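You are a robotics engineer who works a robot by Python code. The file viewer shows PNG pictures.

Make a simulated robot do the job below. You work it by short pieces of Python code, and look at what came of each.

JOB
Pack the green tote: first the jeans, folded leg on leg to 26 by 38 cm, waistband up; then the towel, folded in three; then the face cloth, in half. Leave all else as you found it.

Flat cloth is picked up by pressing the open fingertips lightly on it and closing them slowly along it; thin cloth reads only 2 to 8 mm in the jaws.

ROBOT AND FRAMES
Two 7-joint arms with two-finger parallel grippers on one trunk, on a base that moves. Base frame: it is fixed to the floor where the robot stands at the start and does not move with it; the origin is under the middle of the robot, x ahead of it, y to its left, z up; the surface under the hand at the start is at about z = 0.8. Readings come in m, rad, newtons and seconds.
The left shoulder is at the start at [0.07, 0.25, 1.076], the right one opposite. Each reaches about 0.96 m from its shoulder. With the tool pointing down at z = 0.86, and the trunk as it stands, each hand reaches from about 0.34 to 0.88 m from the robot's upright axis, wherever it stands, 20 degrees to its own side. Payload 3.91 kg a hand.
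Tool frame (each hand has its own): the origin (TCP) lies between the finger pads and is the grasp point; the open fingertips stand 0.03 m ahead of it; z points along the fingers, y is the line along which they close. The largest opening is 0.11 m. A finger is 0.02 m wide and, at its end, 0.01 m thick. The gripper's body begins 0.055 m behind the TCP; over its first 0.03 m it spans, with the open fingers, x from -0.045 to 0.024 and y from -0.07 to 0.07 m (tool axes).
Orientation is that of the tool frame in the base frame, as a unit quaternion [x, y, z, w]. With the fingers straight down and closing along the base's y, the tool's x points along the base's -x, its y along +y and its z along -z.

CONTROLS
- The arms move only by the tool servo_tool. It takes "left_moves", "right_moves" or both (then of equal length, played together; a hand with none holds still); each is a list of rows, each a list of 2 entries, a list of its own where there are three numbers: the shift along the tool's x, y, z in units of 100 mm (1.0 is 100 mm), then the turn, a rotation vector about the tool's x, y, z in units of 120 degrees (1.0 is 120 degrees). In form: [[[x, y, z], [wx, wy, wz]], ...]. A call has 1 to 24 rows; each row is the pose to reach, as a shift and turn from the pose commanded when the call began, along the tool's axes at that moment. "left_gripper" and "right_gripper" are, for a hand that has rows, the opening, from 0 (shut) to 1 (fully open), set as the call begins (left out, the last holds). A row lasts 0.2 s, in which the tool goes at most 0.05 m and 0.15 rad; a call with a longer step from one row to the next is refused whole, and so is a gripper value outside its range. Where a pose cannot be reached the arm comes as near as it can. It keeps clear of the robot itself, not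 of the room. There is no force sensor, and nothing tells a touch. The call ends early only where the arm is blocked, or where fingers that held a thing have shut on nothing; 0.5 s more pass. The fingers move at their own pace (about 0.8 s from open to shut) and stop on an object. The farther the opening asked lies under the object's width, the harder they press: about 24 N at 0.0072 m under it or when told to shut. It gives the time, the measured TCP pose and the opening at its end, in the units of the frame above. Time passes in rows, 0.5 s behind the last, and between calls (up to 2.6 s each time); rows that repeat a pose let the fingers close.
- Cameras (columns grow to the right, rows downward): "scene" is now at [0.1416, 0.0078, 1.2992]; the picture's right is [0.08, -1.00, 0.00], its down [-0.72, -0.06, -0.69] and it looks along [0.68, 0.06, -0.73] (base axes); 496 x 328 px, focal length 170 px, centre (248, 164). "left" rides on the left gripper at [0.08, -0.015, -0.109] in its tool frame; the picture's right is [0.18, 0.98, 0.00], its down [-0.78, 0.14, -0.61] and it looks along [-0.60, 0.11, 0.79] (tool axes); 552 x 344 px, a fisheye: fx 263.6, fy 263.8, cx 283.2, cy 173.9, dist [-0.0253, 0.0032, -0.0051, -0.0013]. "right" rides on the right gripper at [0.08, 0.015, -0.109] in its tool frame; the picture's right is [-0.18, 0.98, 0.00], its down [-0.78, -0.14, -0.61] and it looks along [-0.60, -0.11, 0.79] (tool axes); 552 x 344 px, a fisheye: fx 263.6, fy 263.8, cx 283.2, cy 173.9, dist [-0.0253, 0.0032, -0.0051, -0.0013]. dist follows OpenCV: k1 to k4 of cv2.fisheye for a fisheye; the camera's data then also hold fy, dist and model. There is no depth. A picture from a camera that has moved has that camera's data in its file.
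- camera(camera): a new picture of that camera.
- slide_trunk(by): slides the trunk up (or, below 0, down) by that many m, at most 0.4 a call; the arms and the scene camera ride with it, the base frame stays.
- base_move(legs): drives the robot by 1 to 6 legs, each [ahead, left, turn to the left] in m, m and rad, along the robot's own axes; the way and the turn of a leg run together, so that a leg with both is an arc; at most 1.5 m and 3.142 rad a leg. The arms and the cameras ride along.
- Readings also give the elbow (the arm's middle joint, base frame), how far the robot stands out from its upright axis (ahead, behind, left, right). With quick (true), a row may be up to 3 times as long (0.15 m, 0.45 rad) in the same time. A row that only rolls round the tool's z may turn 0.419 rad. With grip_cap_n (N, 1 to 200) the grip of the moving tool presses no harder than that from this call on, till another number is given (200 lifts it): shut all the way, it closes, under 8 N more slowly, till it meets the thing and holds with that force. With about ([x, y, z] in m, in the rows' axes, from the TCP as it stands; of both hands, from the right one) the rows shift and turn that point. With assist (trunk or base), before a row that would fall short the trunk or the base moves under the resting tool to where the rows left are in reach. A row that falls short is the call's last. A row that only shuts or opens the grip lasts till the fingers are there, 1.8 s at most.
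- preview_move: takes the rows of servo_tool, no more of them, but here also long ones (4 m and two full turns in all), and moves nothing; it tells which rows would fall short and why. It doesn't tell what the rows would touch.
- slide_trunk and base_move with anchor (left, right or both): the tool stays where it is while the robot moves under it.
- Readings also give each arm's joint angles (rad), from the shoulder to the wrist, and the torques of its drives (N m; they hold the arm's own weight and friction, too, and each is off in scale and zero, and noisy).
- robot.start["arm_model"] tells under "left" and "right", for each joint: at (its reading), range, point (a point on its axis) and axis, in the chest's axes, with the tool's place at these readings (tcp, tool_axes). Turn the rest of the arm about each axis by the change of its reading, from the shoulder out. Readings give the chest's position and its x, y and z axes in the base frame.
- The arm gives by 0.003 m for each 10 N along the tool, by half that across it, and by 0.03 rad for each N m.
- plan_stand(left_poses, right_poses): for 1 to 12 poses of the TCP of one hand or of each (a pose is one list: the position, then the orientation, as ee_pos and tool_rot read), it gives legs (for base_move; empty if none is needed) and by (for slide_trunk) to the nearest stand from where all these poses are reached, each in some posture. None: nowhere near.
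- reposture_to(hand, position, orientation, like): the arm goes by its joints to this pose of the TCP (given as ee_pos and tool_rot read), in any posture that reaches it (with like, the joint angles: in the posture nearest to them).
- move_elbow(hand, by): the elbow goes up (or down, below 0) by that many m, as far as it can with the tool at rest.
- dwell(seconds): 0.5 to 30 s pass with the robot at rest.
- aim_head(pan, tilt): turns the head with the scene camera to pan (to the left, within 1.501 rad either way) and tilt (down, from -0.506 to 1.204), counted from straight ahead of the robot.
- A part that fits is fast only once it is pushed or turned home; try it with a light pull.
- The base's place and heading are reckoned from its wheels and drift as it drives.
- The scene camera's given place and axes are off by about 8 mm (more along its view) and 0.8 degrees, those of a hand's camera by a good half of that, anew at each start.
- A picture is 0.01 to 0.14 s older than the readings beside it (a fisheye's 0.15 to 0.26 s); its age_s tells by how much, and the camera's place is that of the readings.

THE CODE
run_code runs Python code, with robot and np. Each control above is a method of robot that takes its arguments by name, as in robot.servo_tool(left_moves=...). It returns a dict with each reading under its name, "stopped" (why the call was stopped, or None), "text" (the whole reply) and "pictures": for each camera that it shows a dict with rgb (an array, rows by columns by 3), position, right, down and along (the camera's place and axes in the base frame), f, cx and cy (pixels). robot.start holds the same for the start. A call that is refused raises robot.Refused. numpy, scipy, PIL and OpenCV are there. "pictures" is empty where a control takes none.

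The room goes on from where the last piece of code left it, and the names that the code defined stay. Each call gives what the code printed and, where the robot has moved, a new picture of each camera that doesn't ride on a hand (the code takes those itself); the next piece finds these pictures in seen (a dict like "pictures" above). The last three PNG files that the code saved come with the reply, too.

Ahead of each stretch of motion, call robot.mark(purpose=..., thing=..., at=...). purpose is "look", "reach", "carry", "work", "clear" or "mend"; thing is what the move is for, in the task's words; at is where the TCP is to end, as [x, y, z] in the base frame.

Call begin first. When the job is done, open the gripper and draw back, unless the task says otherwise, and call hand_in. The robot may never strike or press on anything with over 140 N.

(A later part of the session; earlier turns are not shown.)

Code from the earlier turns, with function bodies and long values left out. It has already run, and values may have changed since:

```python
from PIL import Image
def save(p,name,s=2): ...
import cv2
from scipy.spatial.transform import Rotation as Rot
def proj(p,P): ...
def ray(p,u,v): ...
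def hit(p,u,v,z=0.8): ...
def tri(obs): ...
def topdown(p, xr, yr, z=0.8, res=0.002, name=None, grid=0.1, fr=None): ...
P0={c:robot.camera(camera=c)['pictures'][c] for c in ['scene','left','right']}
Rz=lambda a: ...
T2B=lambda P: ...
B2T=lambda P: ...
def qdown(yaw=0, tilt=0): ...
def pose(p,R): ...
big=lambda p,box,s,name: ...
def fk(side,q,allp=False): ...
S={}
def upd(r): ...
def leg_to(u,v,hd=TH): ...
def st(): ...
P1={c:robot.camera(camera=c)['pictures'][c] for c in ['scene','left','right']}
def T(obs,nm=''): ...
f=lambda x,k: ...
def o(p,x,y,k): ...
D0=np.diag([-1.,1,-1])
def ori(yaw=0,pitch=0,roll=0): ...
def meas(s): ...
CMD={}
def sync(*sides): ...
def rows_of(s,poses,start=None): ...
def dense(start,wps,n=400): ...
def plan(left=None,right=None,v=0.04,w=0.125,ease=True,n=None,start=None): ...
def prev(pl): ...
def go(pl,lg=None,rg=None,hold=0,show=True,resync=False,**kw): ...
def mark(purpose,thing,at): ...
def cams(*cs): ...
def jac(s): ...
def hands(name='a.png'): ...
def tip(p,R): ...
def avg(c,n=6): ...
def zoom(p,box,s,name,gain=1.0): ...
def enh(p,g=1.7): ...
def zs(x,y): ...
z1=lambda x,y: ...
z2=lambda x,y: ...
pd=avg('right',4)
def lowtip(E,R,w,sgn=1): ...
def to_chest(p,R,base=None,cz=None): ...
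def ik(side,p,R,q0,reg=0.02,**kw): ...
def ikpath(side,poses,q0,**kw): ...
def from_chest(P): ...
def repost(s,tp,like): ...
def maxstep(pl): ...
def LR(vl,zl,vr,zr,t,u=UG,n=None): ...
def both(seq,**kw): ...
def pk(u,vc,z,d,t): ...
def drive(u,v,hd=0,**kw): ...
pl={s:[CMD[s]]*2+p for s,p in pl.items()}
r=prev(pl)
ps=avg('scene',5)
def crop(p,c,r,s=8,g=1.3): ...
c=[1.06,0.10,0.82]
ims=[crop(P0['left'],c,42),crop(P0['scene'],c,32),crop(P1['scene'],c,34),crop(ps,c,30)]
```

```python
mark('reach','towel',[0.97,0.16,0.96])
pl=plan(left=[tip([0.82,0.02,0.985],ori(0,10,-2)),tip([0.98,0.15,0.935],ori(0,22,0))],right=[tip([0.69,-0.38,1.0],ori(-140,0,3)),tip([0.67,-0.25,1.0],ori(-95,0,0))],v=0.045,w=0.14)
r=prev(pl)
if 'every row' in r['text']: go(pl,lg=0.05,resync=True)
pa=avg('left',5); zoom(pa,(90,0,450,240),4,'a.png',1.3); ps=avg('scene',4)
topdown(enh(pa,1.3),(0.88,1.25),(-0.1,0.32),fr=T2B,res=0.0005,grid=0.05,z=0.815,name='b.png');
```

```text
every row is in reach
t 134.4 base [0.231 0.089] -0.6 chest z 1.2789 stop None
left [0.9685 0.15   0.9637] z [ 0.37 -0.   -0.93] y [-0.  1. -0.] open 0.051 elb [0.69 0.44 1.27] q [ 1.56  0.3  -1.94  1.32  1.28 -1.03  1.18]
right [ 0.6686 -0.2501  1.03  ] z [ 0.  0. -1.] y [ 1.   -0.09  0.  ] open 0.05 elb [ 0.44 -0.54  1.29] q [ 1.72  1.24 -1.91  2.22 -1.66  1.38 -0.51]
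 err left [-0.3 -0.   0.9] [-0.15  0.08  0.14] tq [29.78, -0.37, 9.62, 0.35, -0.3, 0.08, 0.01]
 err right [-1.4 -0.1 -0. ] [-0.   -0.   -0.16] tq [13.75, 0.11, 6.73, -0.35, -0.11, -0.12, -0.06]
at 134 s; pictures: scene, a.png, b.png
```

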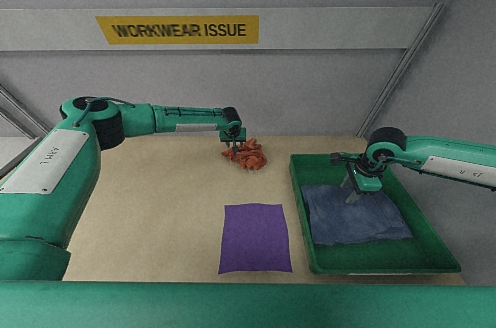

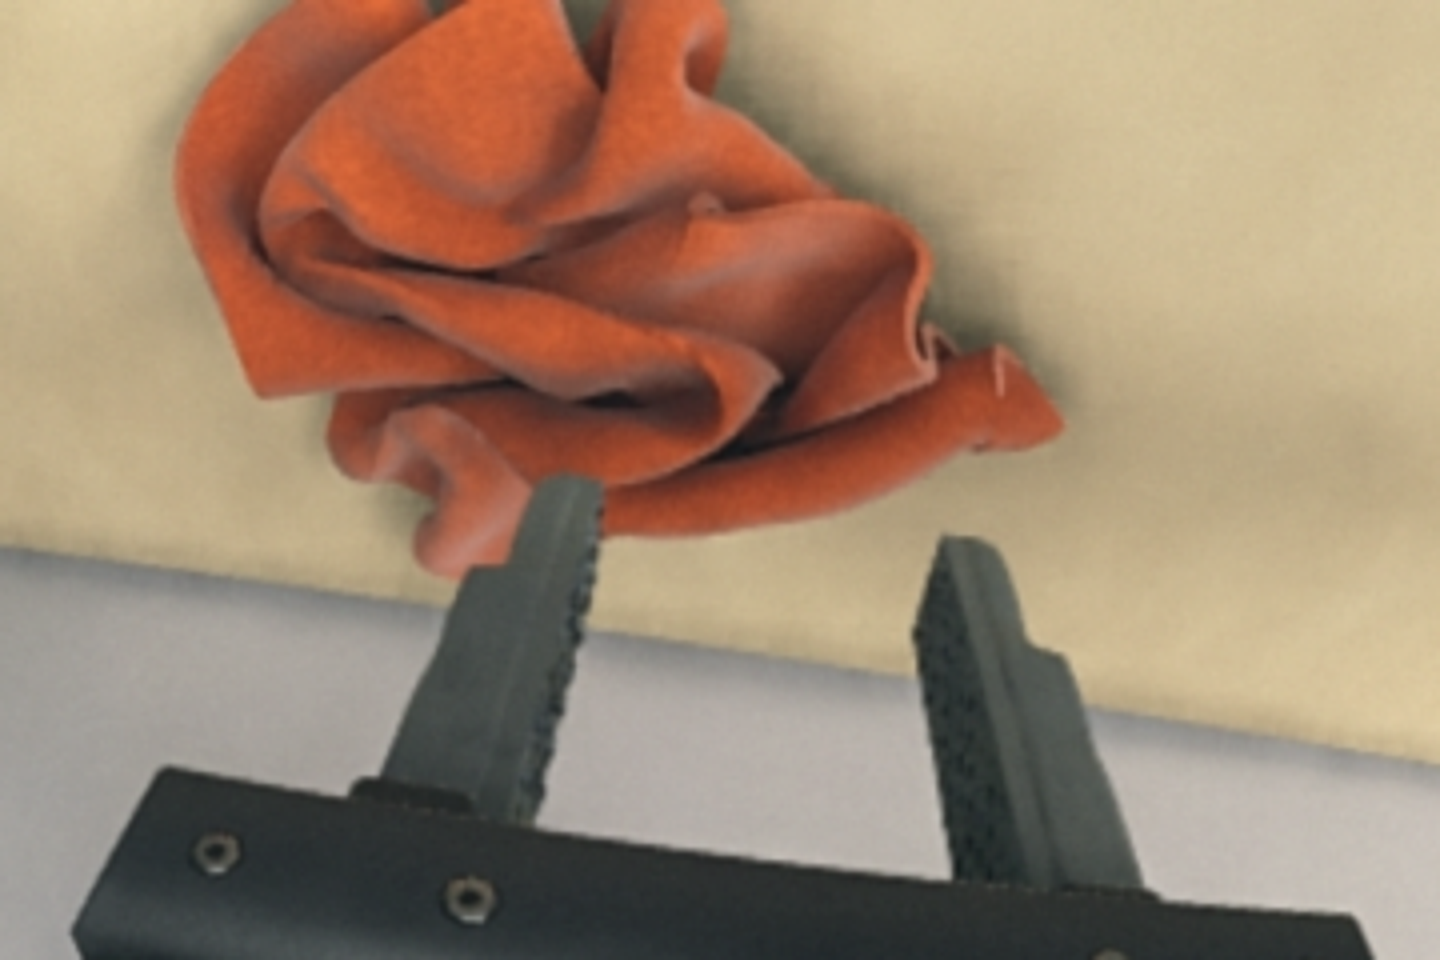

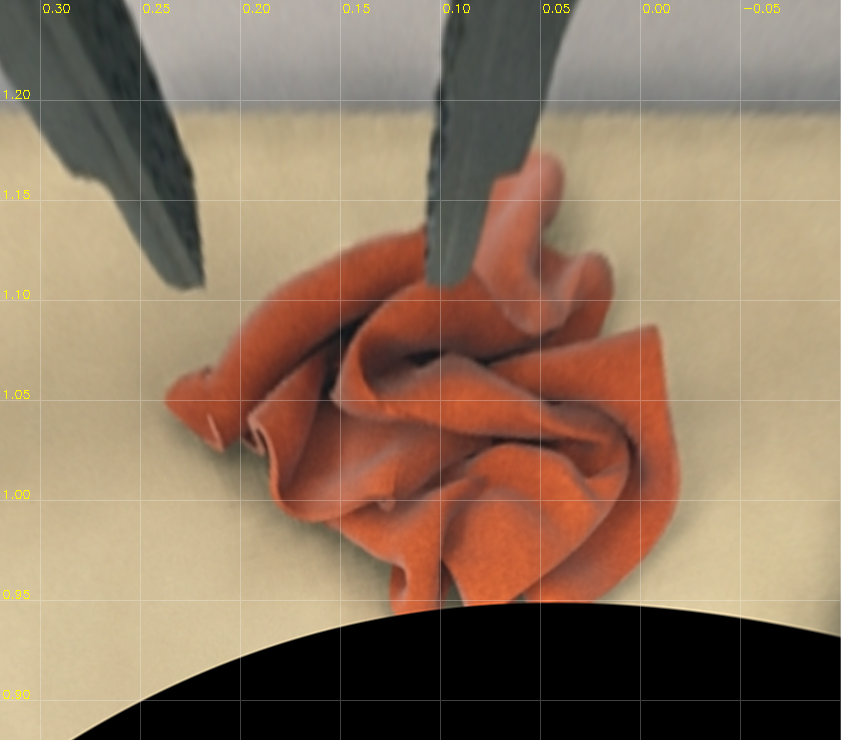

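```python
def ori2(yaw,tilt,side=0):
    return Rz(np.radians(yaw))@Rot.from_rotvec(np.radians([side,-tilt,0])).as_matrix()@D0
zoom(ps,(210,125,280,180),14,'a.png',1.3)
za=lambda x,y:(pa,90+f(x,4),f(y,4))
for nm,(x,y) in dict(right=(260,398),left=(1065,428)).items():
    for z in (0.80,0.82,0.84,0.86):
        X=hit(*za(x,y),z); print(nm,B2T(X).round(3),((proj(ps,X)-[210,125]+0.5)*14).round(0))
```

```text
right [ 1.103 -0.017  0.8  ] [762. 335.]
right [ 1.082 -0.004  0.82 ] [737. 336.]
right [1.061 0.009 0.84 ] [711. 337.]
right [1.039 0.022 0.86 ] [684. 338.]
left [1.063 0.245 0.8  ] [131. 409.]
left [1.045 0.236 0.82 ] [143. 405.]
left [1.027 0.227 0.84 ] [157. 402.]
left [1.009 0.217 0.86 ] [171. 398.]
at 134 s; pictures: a.png
```

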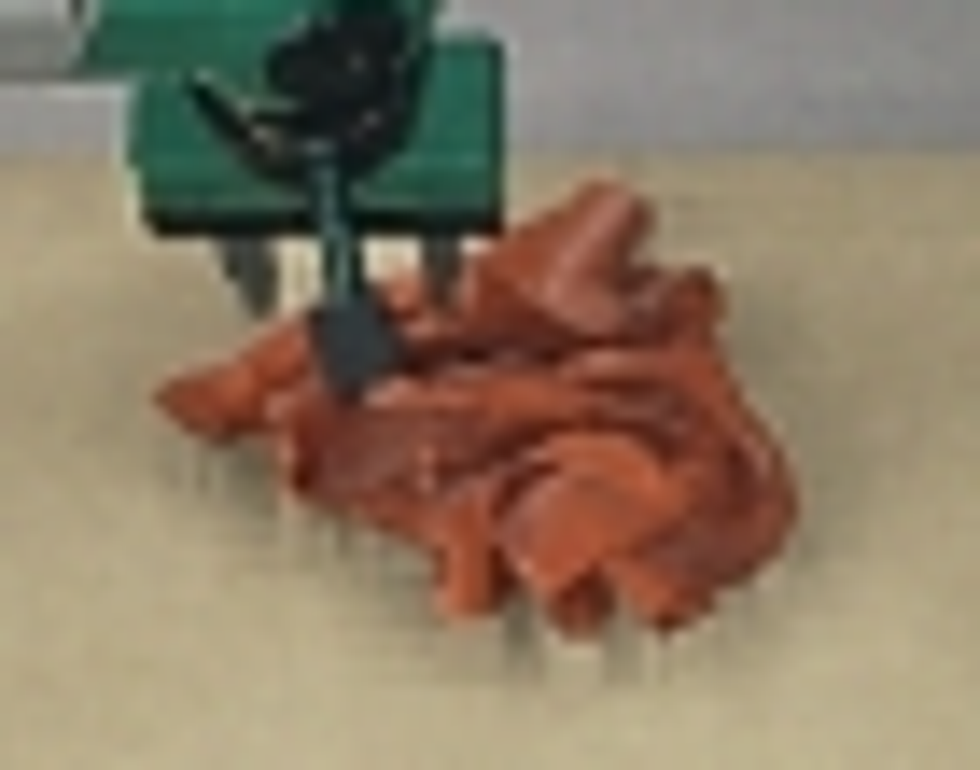

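```python
mark('reach','towel',[1.01,0.005,0.93])
pl=plan(left=[tip([0.99,0.21,0.93],ori2(-20,24)),tip([1.012,0.238,0.895],ori2(-39,25))],right=[tip([0.88,-0.10,0.985],ori2(-45,14)),tip([1.02,0.005,0.905],ori2(0,27))],v=0.045,w=0.14)
r=prev(pl)
if 'every row' in r['text']: go(pl,lg=0.04,rg=0.04,resync=True)
pa2=avg('left',4); pb2=avg('right',4); zoom(pa2,(60,0,460,240),3,'a.png',1.3); zoom(pb2,(120,0,520,240),3,'b.png',1.3)
```

```text
every row is in reach
t 138.3 base [0.231 0.089] -0.6 chest z 1.2809 stop None
left [1.0027 0.2459 0.9216] z [ 0.33 -0.27 -0.91] y [0.63 0.77 0.  ] open 0.0401 elb [0.66 0.51 1.23] q [ 1.44  0.5  -1.86  1.2   1.56 -0.77  0.05]
right [1.006  0.0059 0.9312] z [ 0.45 -0.   -0.89] y [-0.  1. -0.] open 0.0398 elb [ 0.69 -0.25  1.24] q [ 1.5   0.26 -1.95  1.18 -1.95  0.93 -2.  ]
 err left [ 0.5 -0.1 -0.6] [ 0.1  -0.11 -0.24] tq [29.12, -0.21, 9.58, 0.23, -0.06, 0.29, 0.01]
 err right [-0.3  0.9 -0.5] [-0.24 -0.04  0.28] tq [26.61, 2.08, 6.57, -1.61, -0.47, -0.38, -0.06]
at 138 s; pictures: scene, a.png, b.png
```

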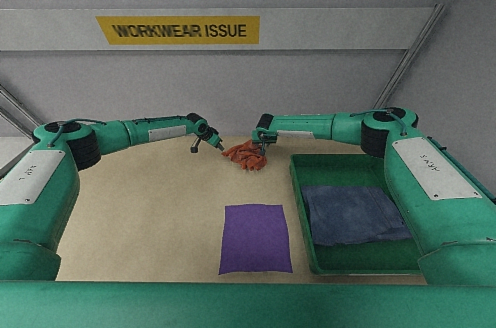

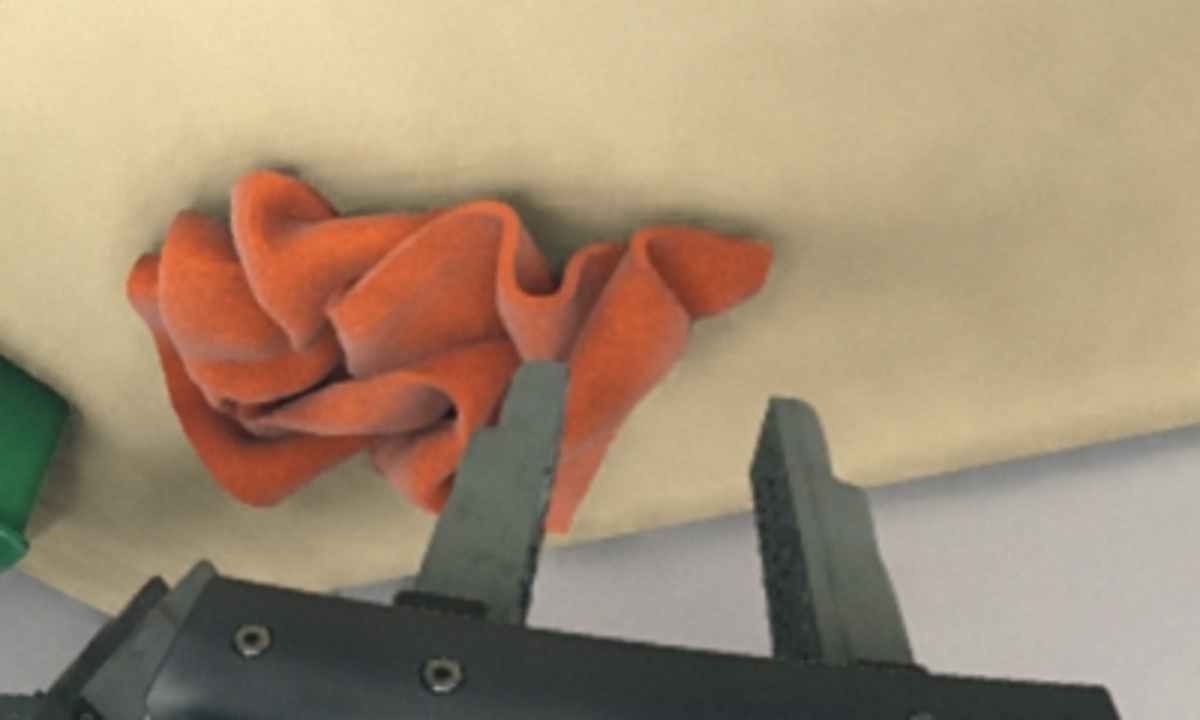

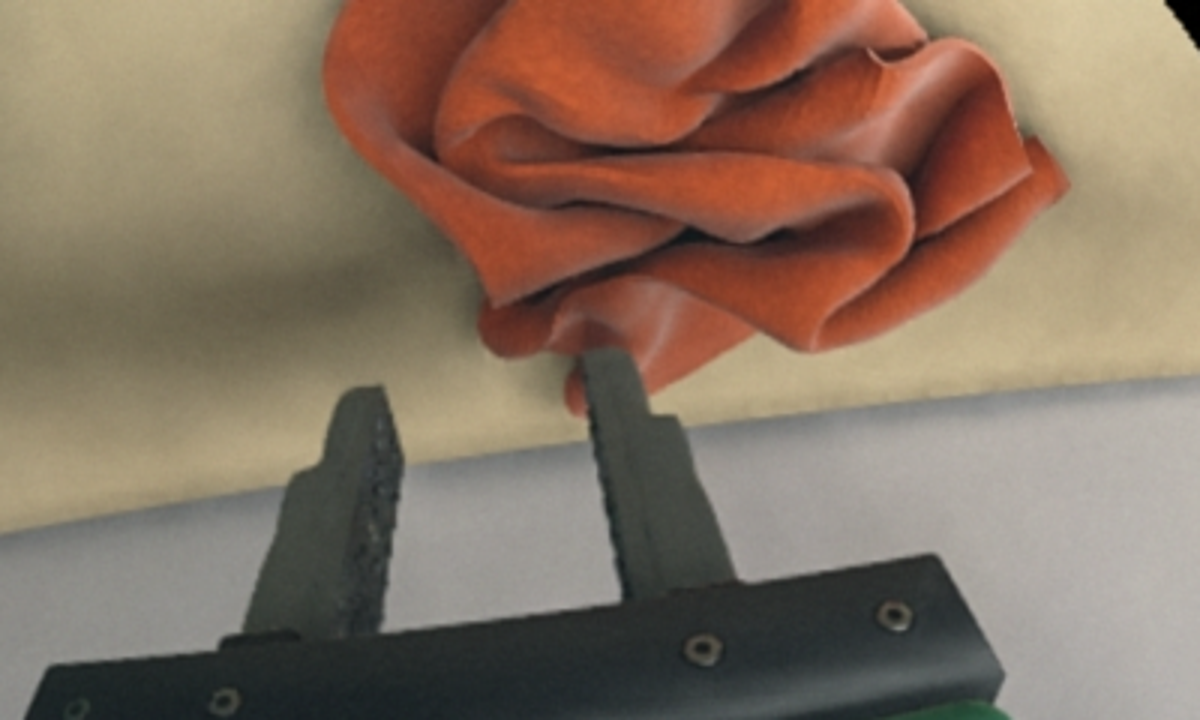

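```python
zl=lambda x,y:(pa2,60+f(x,3),f(y,3)); zr=lambda x,y:(pb2,120+f(x,3),f(y,3))
T([za(712,197),zl(330,312),zr(868,50)],'tab')
T([za(1065,428),zl(772,250),zr(1068,185)],'left tip')
T([za(260,398),zl(262,503),zr(497,305)],'right corner')
T([za(260,398),zr(497,305)],'right corner 2')
T([za(880,205),zl(490,205),zr(965,42)],'wave1')
T([za(930,380),zl(540,297),zr(1030,172)],'wave2')
T([za(1000,350),zl(645,232),zr(1035,140)],'wave3')
T([za(985,447),zl(695,322)],'notch')
T([za(780,378),zr(912,215)],'top loop')
zoom(pa2,(150,50,330,130),8,'a.png',1.3); zoom(pa,(240,30,370,130),10,'b.png',1.3); zoom(pb2,(380,0,490,90),10,'c.png',1.5)
```

```text
tab [0.9907 0.1204 0.826 ] [array([-8.9,  0.4]), array([ 2.6, -3.6]), array([7.3, 0.6])]
left tip [1.0646 0.2403 0.796 ] [array([-4.6, -2.1]), array([3.2, 1.5]), array([ 3.3, -0.7])]
right corner [1.0462 0.0115 0.8508] [array([-4. , -2.3]), array([2.2, 1.7]), array([ 3.9, -1.9])]
right corner 2 [1.0641 0.0068 0.8367] [array([ 0. , -0.1]), array([0. , 0.1])]
wave1 [1.0038 0.1685 0.7942] [array([-2.8,  0.7]), array([ 1.1, -1. ]), array([ 1.8, -0.8])]
wave2 [1.0265 0.184  0.83  ] [array([-5.8, -3.4]), array([4.8, 4. ]), array([ 4.8, -2.3])]
wave3 [1.0378 0.2092 0.7999] [array([-5.1, -1.5]), array([3.5, 1.8]), array([ 3.7, -1.8])]
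notch [1.0556 0.215  0.8239] [array([-0. ,  0.1]), array([-0. , -0.2])]
top loop [1.0673 0.1552 0.8055] [array([-1.2,  3.8]), array([ 0.1, -4.4])]
at 138 s; pictures: a.png, b.png, c.png
```

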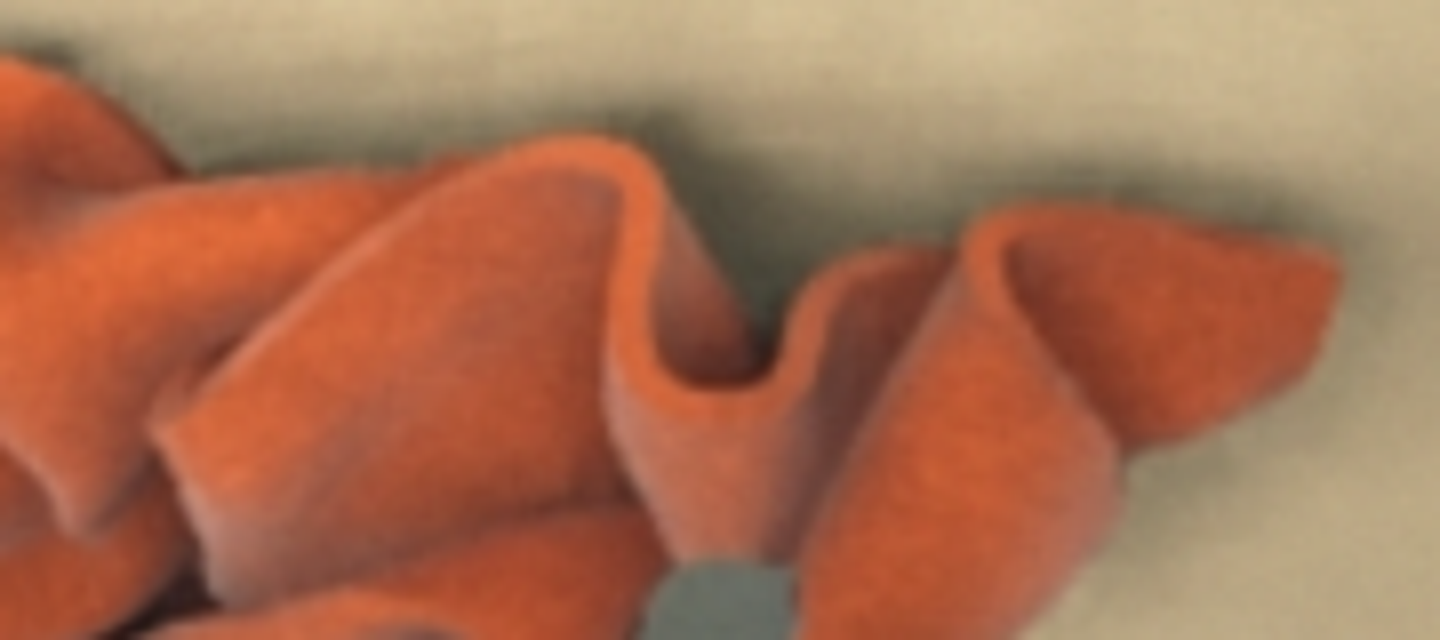

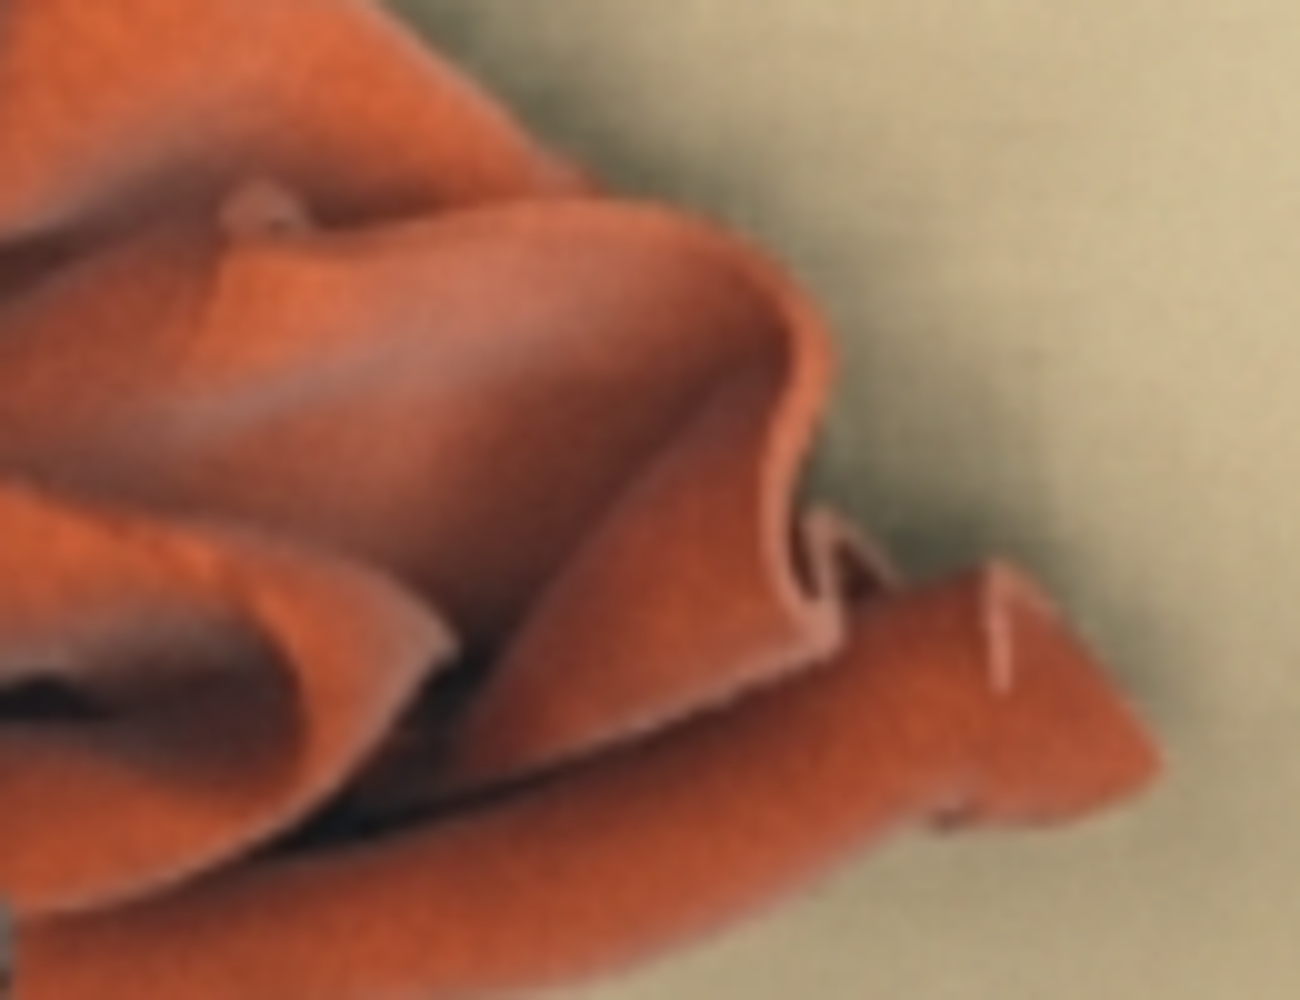

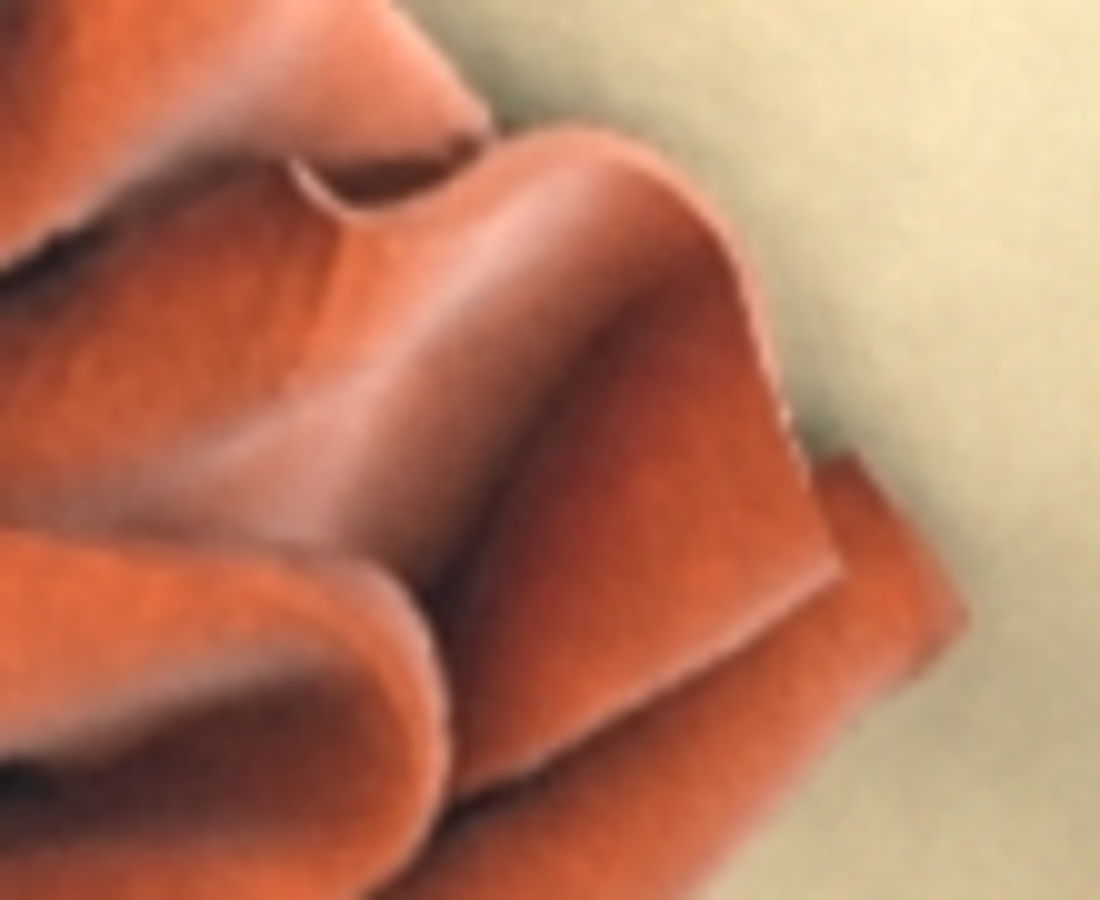

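```python
def tipov(p,s,w,box,sc,g=1.8):
    P_,R_=meas(s); im=np.array(Image.fromarray(enh(p,g)['rgb']).crop(box).resize(((box[2]-box[0])*sc,(box[3]-box[1])*sc),Image.BICUBIC))
    for y in (w/2,w/2+0.01,-w/2,-w/2-0.01):
        for x in (0.01,-0.01):
            uv=proj(p,T2B(P_+R_@np.array([x,y,0.03]))); c=((uv-box[:2]+0.5)*sc).round().astype(int)
            cv2.circle(im,tuple(map(int,c)),3,(255,0,0) if x>0 else (0,0,255),-1)
    return im
a=tipov(pa2,'left',S['left_opening'],(200,100,380,190),8); b=tipov(pb2,'right',S['right_opening'],(190,100,370,190),8)
Image.fromarray(np.vstack([a,b])).save('a.png')
```

```text
at 138 s; pictures: a.png
```

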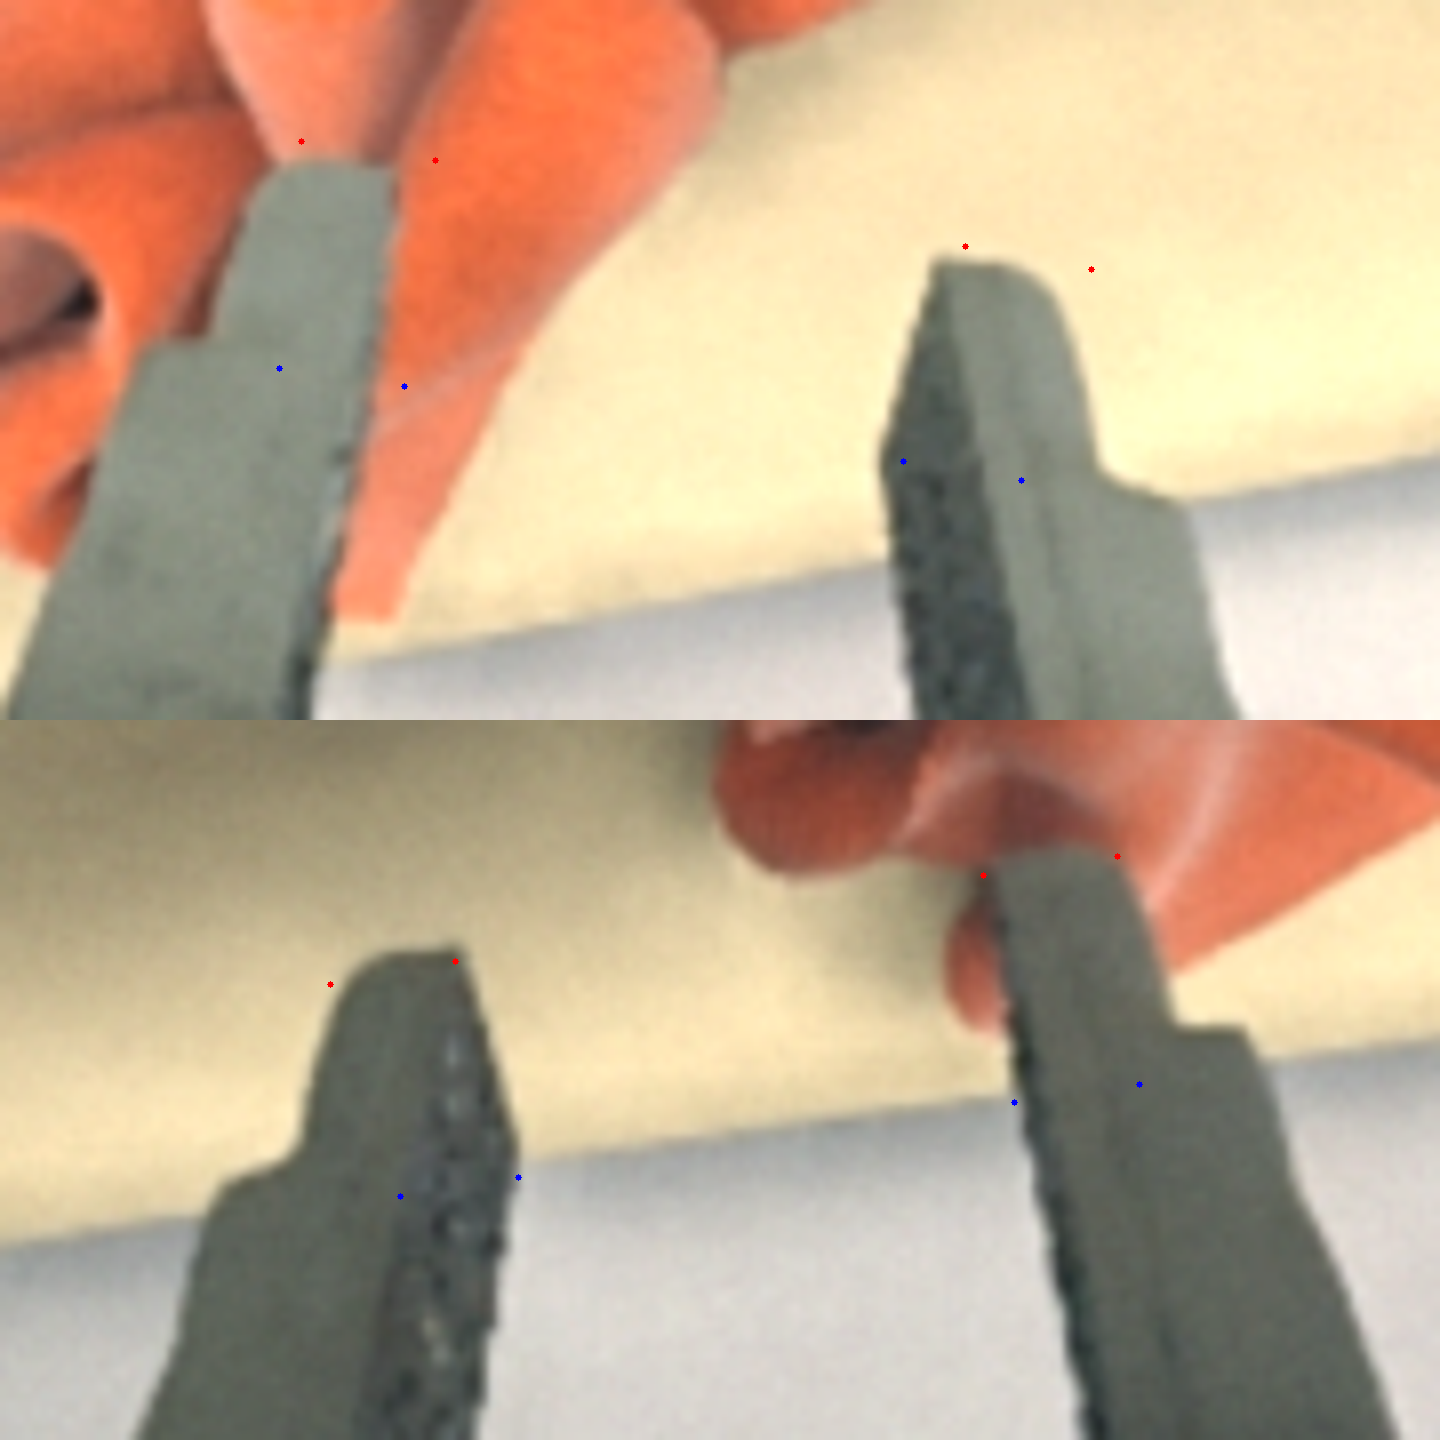

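```python
COR={'left':(-4.0,0.8),'right':(0.8,-2.2)}
def fix(p,c):
    if c in COR and not p.get('fixed'):
        p['cx']+=COR[c][0]; p['cy']+=COR[c][1]; p['fixed']=True
    return p
_avg=avg
def avg(c,n=4): return fix(_avg(c,n),c)
fix(pa,'left'); fix(pa2,'left'); fix(pb2,'right')
T([za(712,197),zl(330,312),zr(868,50)],'tab')
T([zl(330,312),zr(868,50)],'tab2')
T([za(712,197),zr(868,50)],'tab3')
T([za(1065,428),zl(772,250),zr(1068,185)],'left tip')
T([za(930,380),zl(535,305),zr(1030,172)],'wave2')
T([za(1000,350),zl(645,232),zr(1035,140)],'wave3')
a=topdown(enh(pa2,1.3),(0.96,1.13),(0.08,0.28),fr=T2B,res=0.0003,grid=0.02,z=0.803)
b=topdown(enh(pa,1.3),(0.96,1.13),(0.08,0.28),fr=T2B,res=0.0003,grid=0.02,z=0.803)
Image.fromarray(np.hstack([a,b])).save('a.png')
```

```text
tab [0.9933 0.1225 0.8229] [array([-10.5,   2.1]), array([ 2.8, -4.4]), array([ 8.3, -0.9])]
tab2 [0.9953 0.1153 0.8229] [array([-0.3, -0.6]), array([0.1, 0.8])]
tab3 [1.0115 0.1315 0.7923] [array([-0.4,  2.1]), array([-0.2, -2.4])]
left tip [1.0675 0.2442 0.7933] [array([-6.8, -0.6]), array([3.9, 1.3]), array([ 4.4, -2.6])]
wave2 [1.0281 0.1858 0.8297] [array([-8.5, -1.4]), array([5.2, 2.2]), array([ 6.3, -3.5])]
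wave3 [1.0404 0.2125 0.7973] [array([-7.2,  0. ]), array([4.1, 1.4]), array([ 4.8, -3.6])]
at 138 s; pictures: a.png
```

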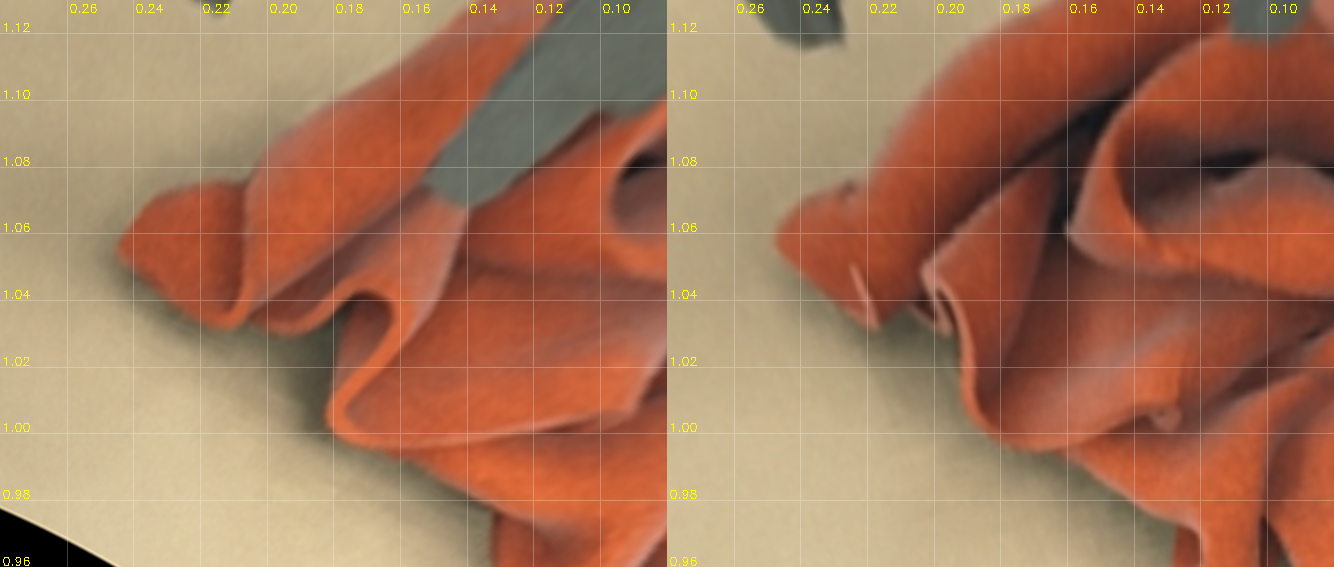

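```python
for z in (0.15,0.25,0.35): print('column foot rel',(B2T(hit(pd,158,49,z))-[0.231,0.738,0]).round(3),' plate rim',(B2T(hit(pd,100+250/4,400/4,z))-[0.231,0.738,0]).round(3))
COR={'left':(-2.5,0.6),'right':(0.6,-1.6)}
```

```text
column foot rel [-0.103 -0.136  0.15 ]  plate rim [-0.051 -0.334  0.15 ]
column foot rel [-0.061 -0.105  0.25 ]  plate rim [-0.015 -0.281  0.25 ]
column foot rel [-0.019 -0.073  0.35 ]  plate rim [ 0.021 -0.227  0.35 ]
at 138 s; pictures: none, as the robot has not moved
```

```python
mark('reach','towel',[1.054,0.234,0.86])
drive(0.30,0.089,-0.6)
pl=plan(left=[tip([1.058,0.234,0.86],ori2(-57,3)),tip([1.054,0.234,0.832],ori2(-60,0))],right=[tip([1.03,0.0,0.915],ori2(-15,12)),tip([1.01,0.005,0.92],ori2(-22,5))],v=0.025,w=0.12)
r=prev(pl)
if 'every row' in r['text']: go(pl,lg=0.044,rg=0.026,resync=True)
pa3=avg('left',4); pb3=avg('right',4); zoom(pa3,(100,0,460,240),3,'a.png',1.3); zoom(pb3,(160,0,552,240),3,'b.png',1.4)
topdown(enh(pa3,1.3),(0.98,1.13),(0.12,0.30),fr=T2B,res=0.0003,grid=0.02,z=0.803,name='c.png');
```

```text
t 140.1 base [0.297 0.087] -0.6 chest z 1.2813 stop None
left [1.0704 0.2455 0.9226] z [ 0.33 -0.26 -0.91] y [0.63 0.78 0.  ] open 0.0401 elb [0.73 0.51 1.23] q [ 1.44  0.5  -1.86  1.2   1.56 -0.77  0.05]
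right [1.0734 0.0053 0.9318] z [ 0.45 -0.   -0.89] y [-0.    1.   -0.01] open 0.0398 elb [ 0.76 -0.25  1.24] q [ 1.5   0.26 -1.95  1.18 -1.95  0.93 -2.  ]
out [0.81, 0.29, 0.51, 0.42]
every row is in reach
t 142.4 base [0.297 0.087] -0.6 chest z 1.2811 stop None
left [1.0545 0.2339 0.861 ] z [-0. -0. -1.] y [ 0.87  0.5  -0.  ] open 0.0442 elb [0.76 0.41 1.2 ] q [ 1.37  0.24 -1.88  0.82  1.67 -1.17 -0.44]
right [1.0084 0.0063 0.9492] z [ 0.08 -0.03 -1.  ] y [0.37 0.93 0.  ] open 0.0258 elb [ 0.75 -0.26  1.25] q [ 1.5   0.27 -1.84  1.19 -1.61  1.25 -1.82]
 err left [ 0.5 -0.1 -1. ] [-0.07  0.15 -0.02] tq [31.81, 0.21, 6.79, -0.09, 0.04, -0.05, 0.1]
 err right [ 0.8  0.3 -0.7] [0.29 0.08 0.24] tq [25.78, 1.7, 7.36, -2.0, -0.23, -0.14, 0.06]
at 142 s; pictures: scene, a.png, b.png, c.png
```

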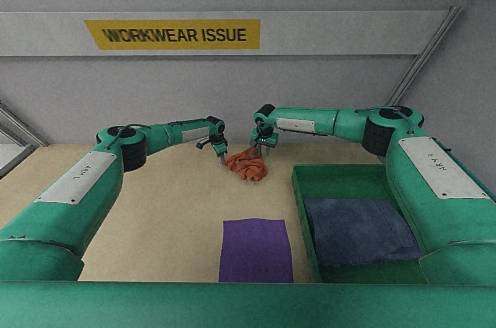

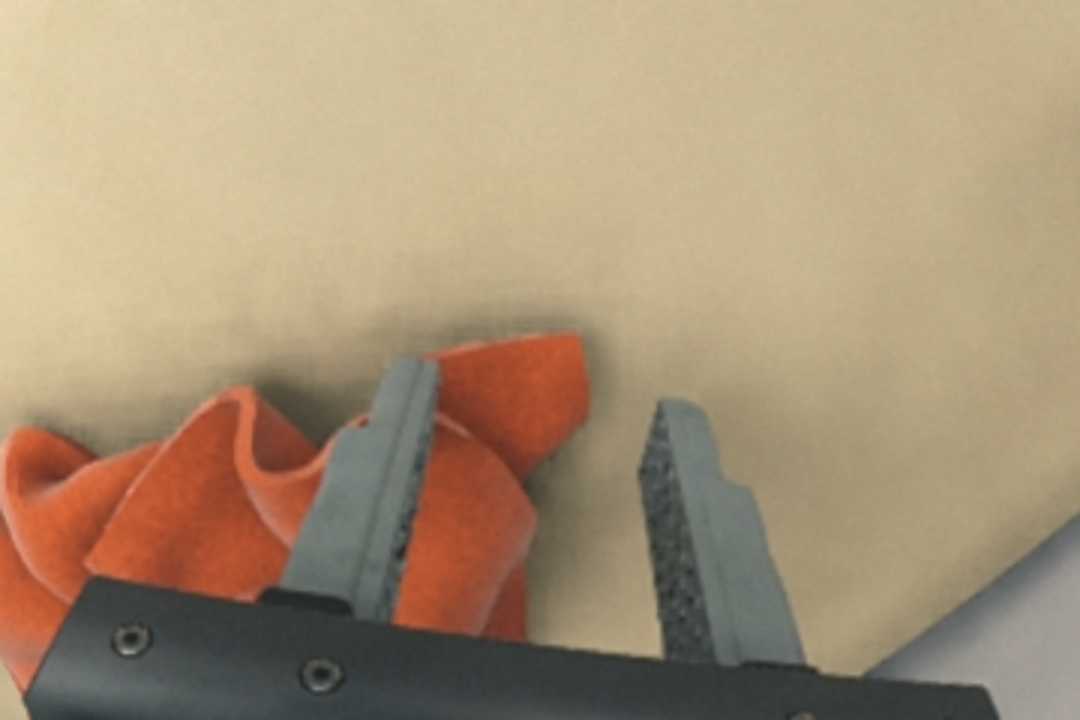

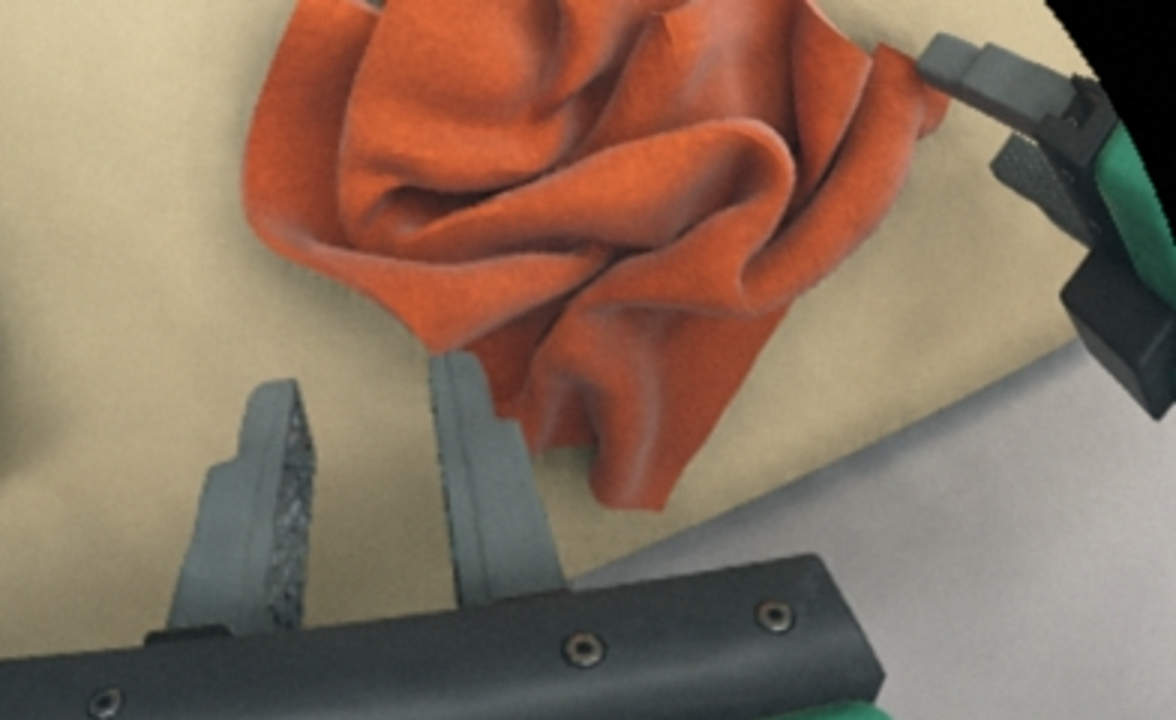

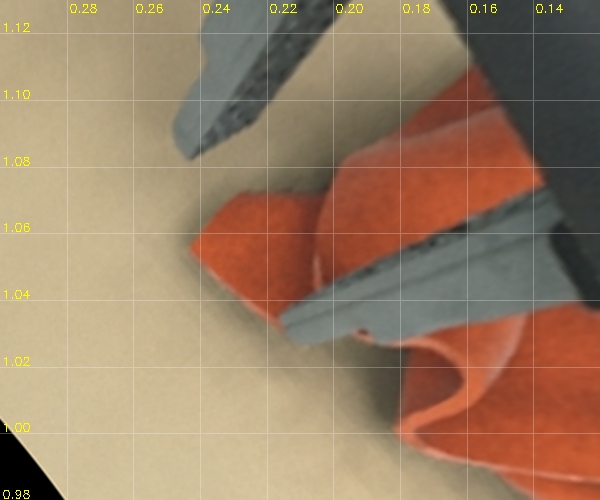

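```python
mark('reach','towel',[1.053,0.231,0.83])
go(plan(left=[tip([1.053,0.2305,0.7975],ori2(-60,0))],v=0.02))
mark('work','towel',[1.053,0.231,0.83])
go({'left':[CMD['left']]},lg=0,grip_cap_n=25)
pa4=avg('left',2); zoom(pa4,(100,0,460,240),3,'a.png',1.3)
```

```text
t 143.4 base [0.297 0.087] -0.6 chest z 1.282 stop None
left [1.0535 0.2307 0.8307] z [ 0. -0. -1.] y [0.87 0.5  0.  ] open 0.0439 elb [0.75 0.4  1.18] q [ 1.32  0.2  -1.9   0.75  1.68 -1.12 -0.48]
right [1.0077 0.0062 0.9498] z [ 0.08 -0.03 -1.  ] y [0.37 0.93 0.  ] open 0.0258 elb [ 0.75 -0.26  1.25] q [ 1.5   0.27 -1.84  1.19 -1.61  1.25 -1.82]
 err left [0.5 0.2 3.2] [-0.23 -0.28 -0.02] tq [27.54, -1.4, 5.28, 0.66, 0.11, -0.09, -0.08]
t 144.2 base [0.297 0.087] -0.6 chest z 1.2819 stop None
left [1.0536 0.2297 0.8306] z [ 0. -0. -1.] y [ 0.87  0.5  -0.  ] open 0.0041 elb [0.75 0.39 1.18] q [ 1.32  0.2  -1.9   0.74  1.69 -1.13 -0.48]
right [1.0078 0.006  0.9496] z [ 0.08 -0.03 -1.  ] y [0.37 0.93 0.  ] open 0.0258 elb [ 0.75 -0.26  1.25] q [ 1.5   0.27 -1.84  1.19 -1.61  1.25 -1.82]
 err left [ 0.6 -0.8  3.1] [-0.25 -0.03 -0.02] tq [26.95, -0.04, 4.96, -1.07, -0.18, 0.05, -0.05]
at 144 s; pictures: scene, a.png
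```

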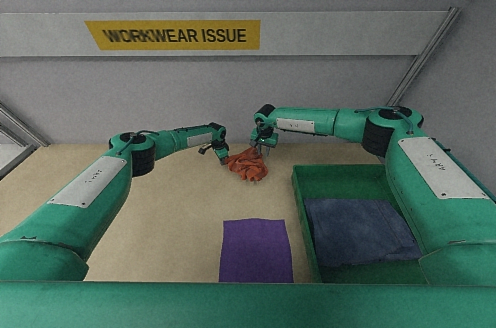

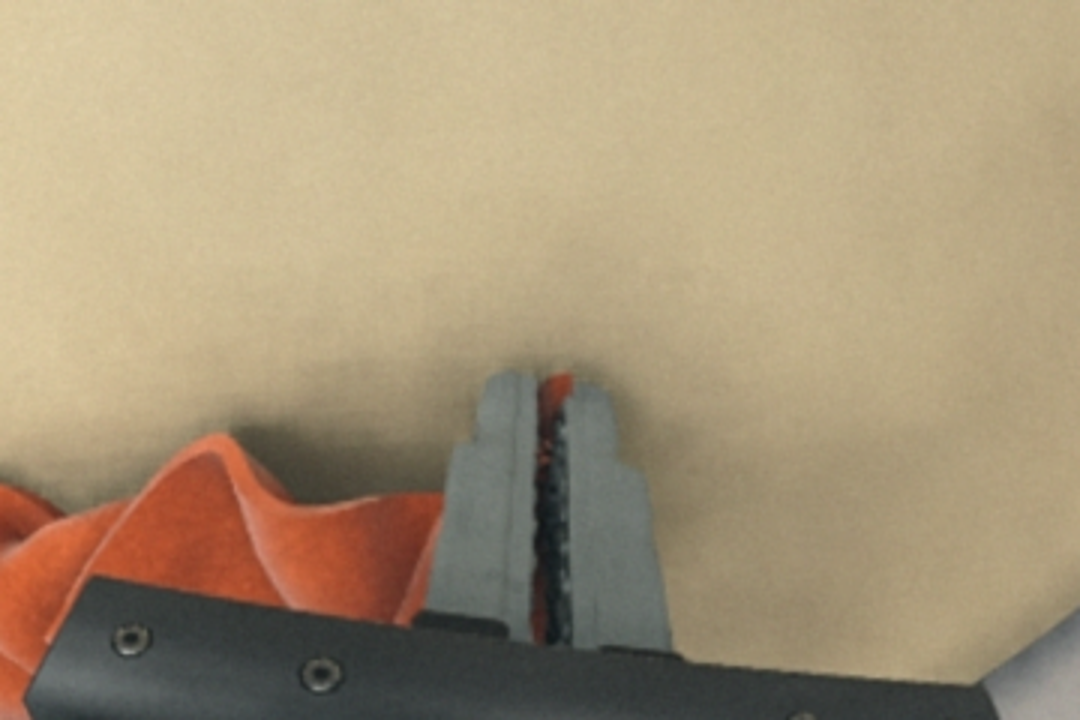

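```python
mark('reach','towel',[0.985,0.115,0.915])
pl=plan(left=[tip([1.05,0.255,0.83],ori2(-62,4)),tip([1.04,0.292,0.845],ori2(-66,10))],right=[tip([0.995,0.05,0.91],ori2(-26,3)),tip([0.985,0.112,0.885],ori2(-30,0))],v=0.025,w=0.12)
r=prev(pl)
if 'every row' in r['text']: go(pl,resync=True)
pa4=avg('left',4); pb4=avg('right',4); zoom(pa4,(0,0,400,260),3,'a.png',1.3); zoom(pb4,(130,0,530,240),3,'b.png',1.4)
```

```text
every row is in reach
t 146.0 base [0.297 0.087] -0.6 chest z 1.2812 stop None
left [1.0376 0.2971 0.875 ] z [ 0.07 -0.16 -0.99] y [ 0.91  0.41 -0.  ] open 0.0041 elb [0.73 0.5  1.21] q [ 1.39  0.49 -1.86  1.07  1.71 -1.02 -0.59]
right [0.9853 0.1123 0.9151] z [-0.   -0.01 -1.  ] y [ 0.5   0.87 -0.01] open 0.0258 elb [ 0.76 -0.17  1.22] q [ 1.42  0.04 -1.82  1.   -1.57  1.28 -1.65]
 err left [-0.3  0.3  0.5] [ 0.09  0.06 -0.02] tq [29.53, 0.22, 9.13, 0.6, -0.01, 0.09, -0.04]
 err right [0.3 0.3 0.1] [-0.34  0.03 -0.05] tq [26.62, 1.19, 6.19, -0.97, -0.23, -0.29, 0.03]
at 146 s; pictures: scene, a.png, b.png
```

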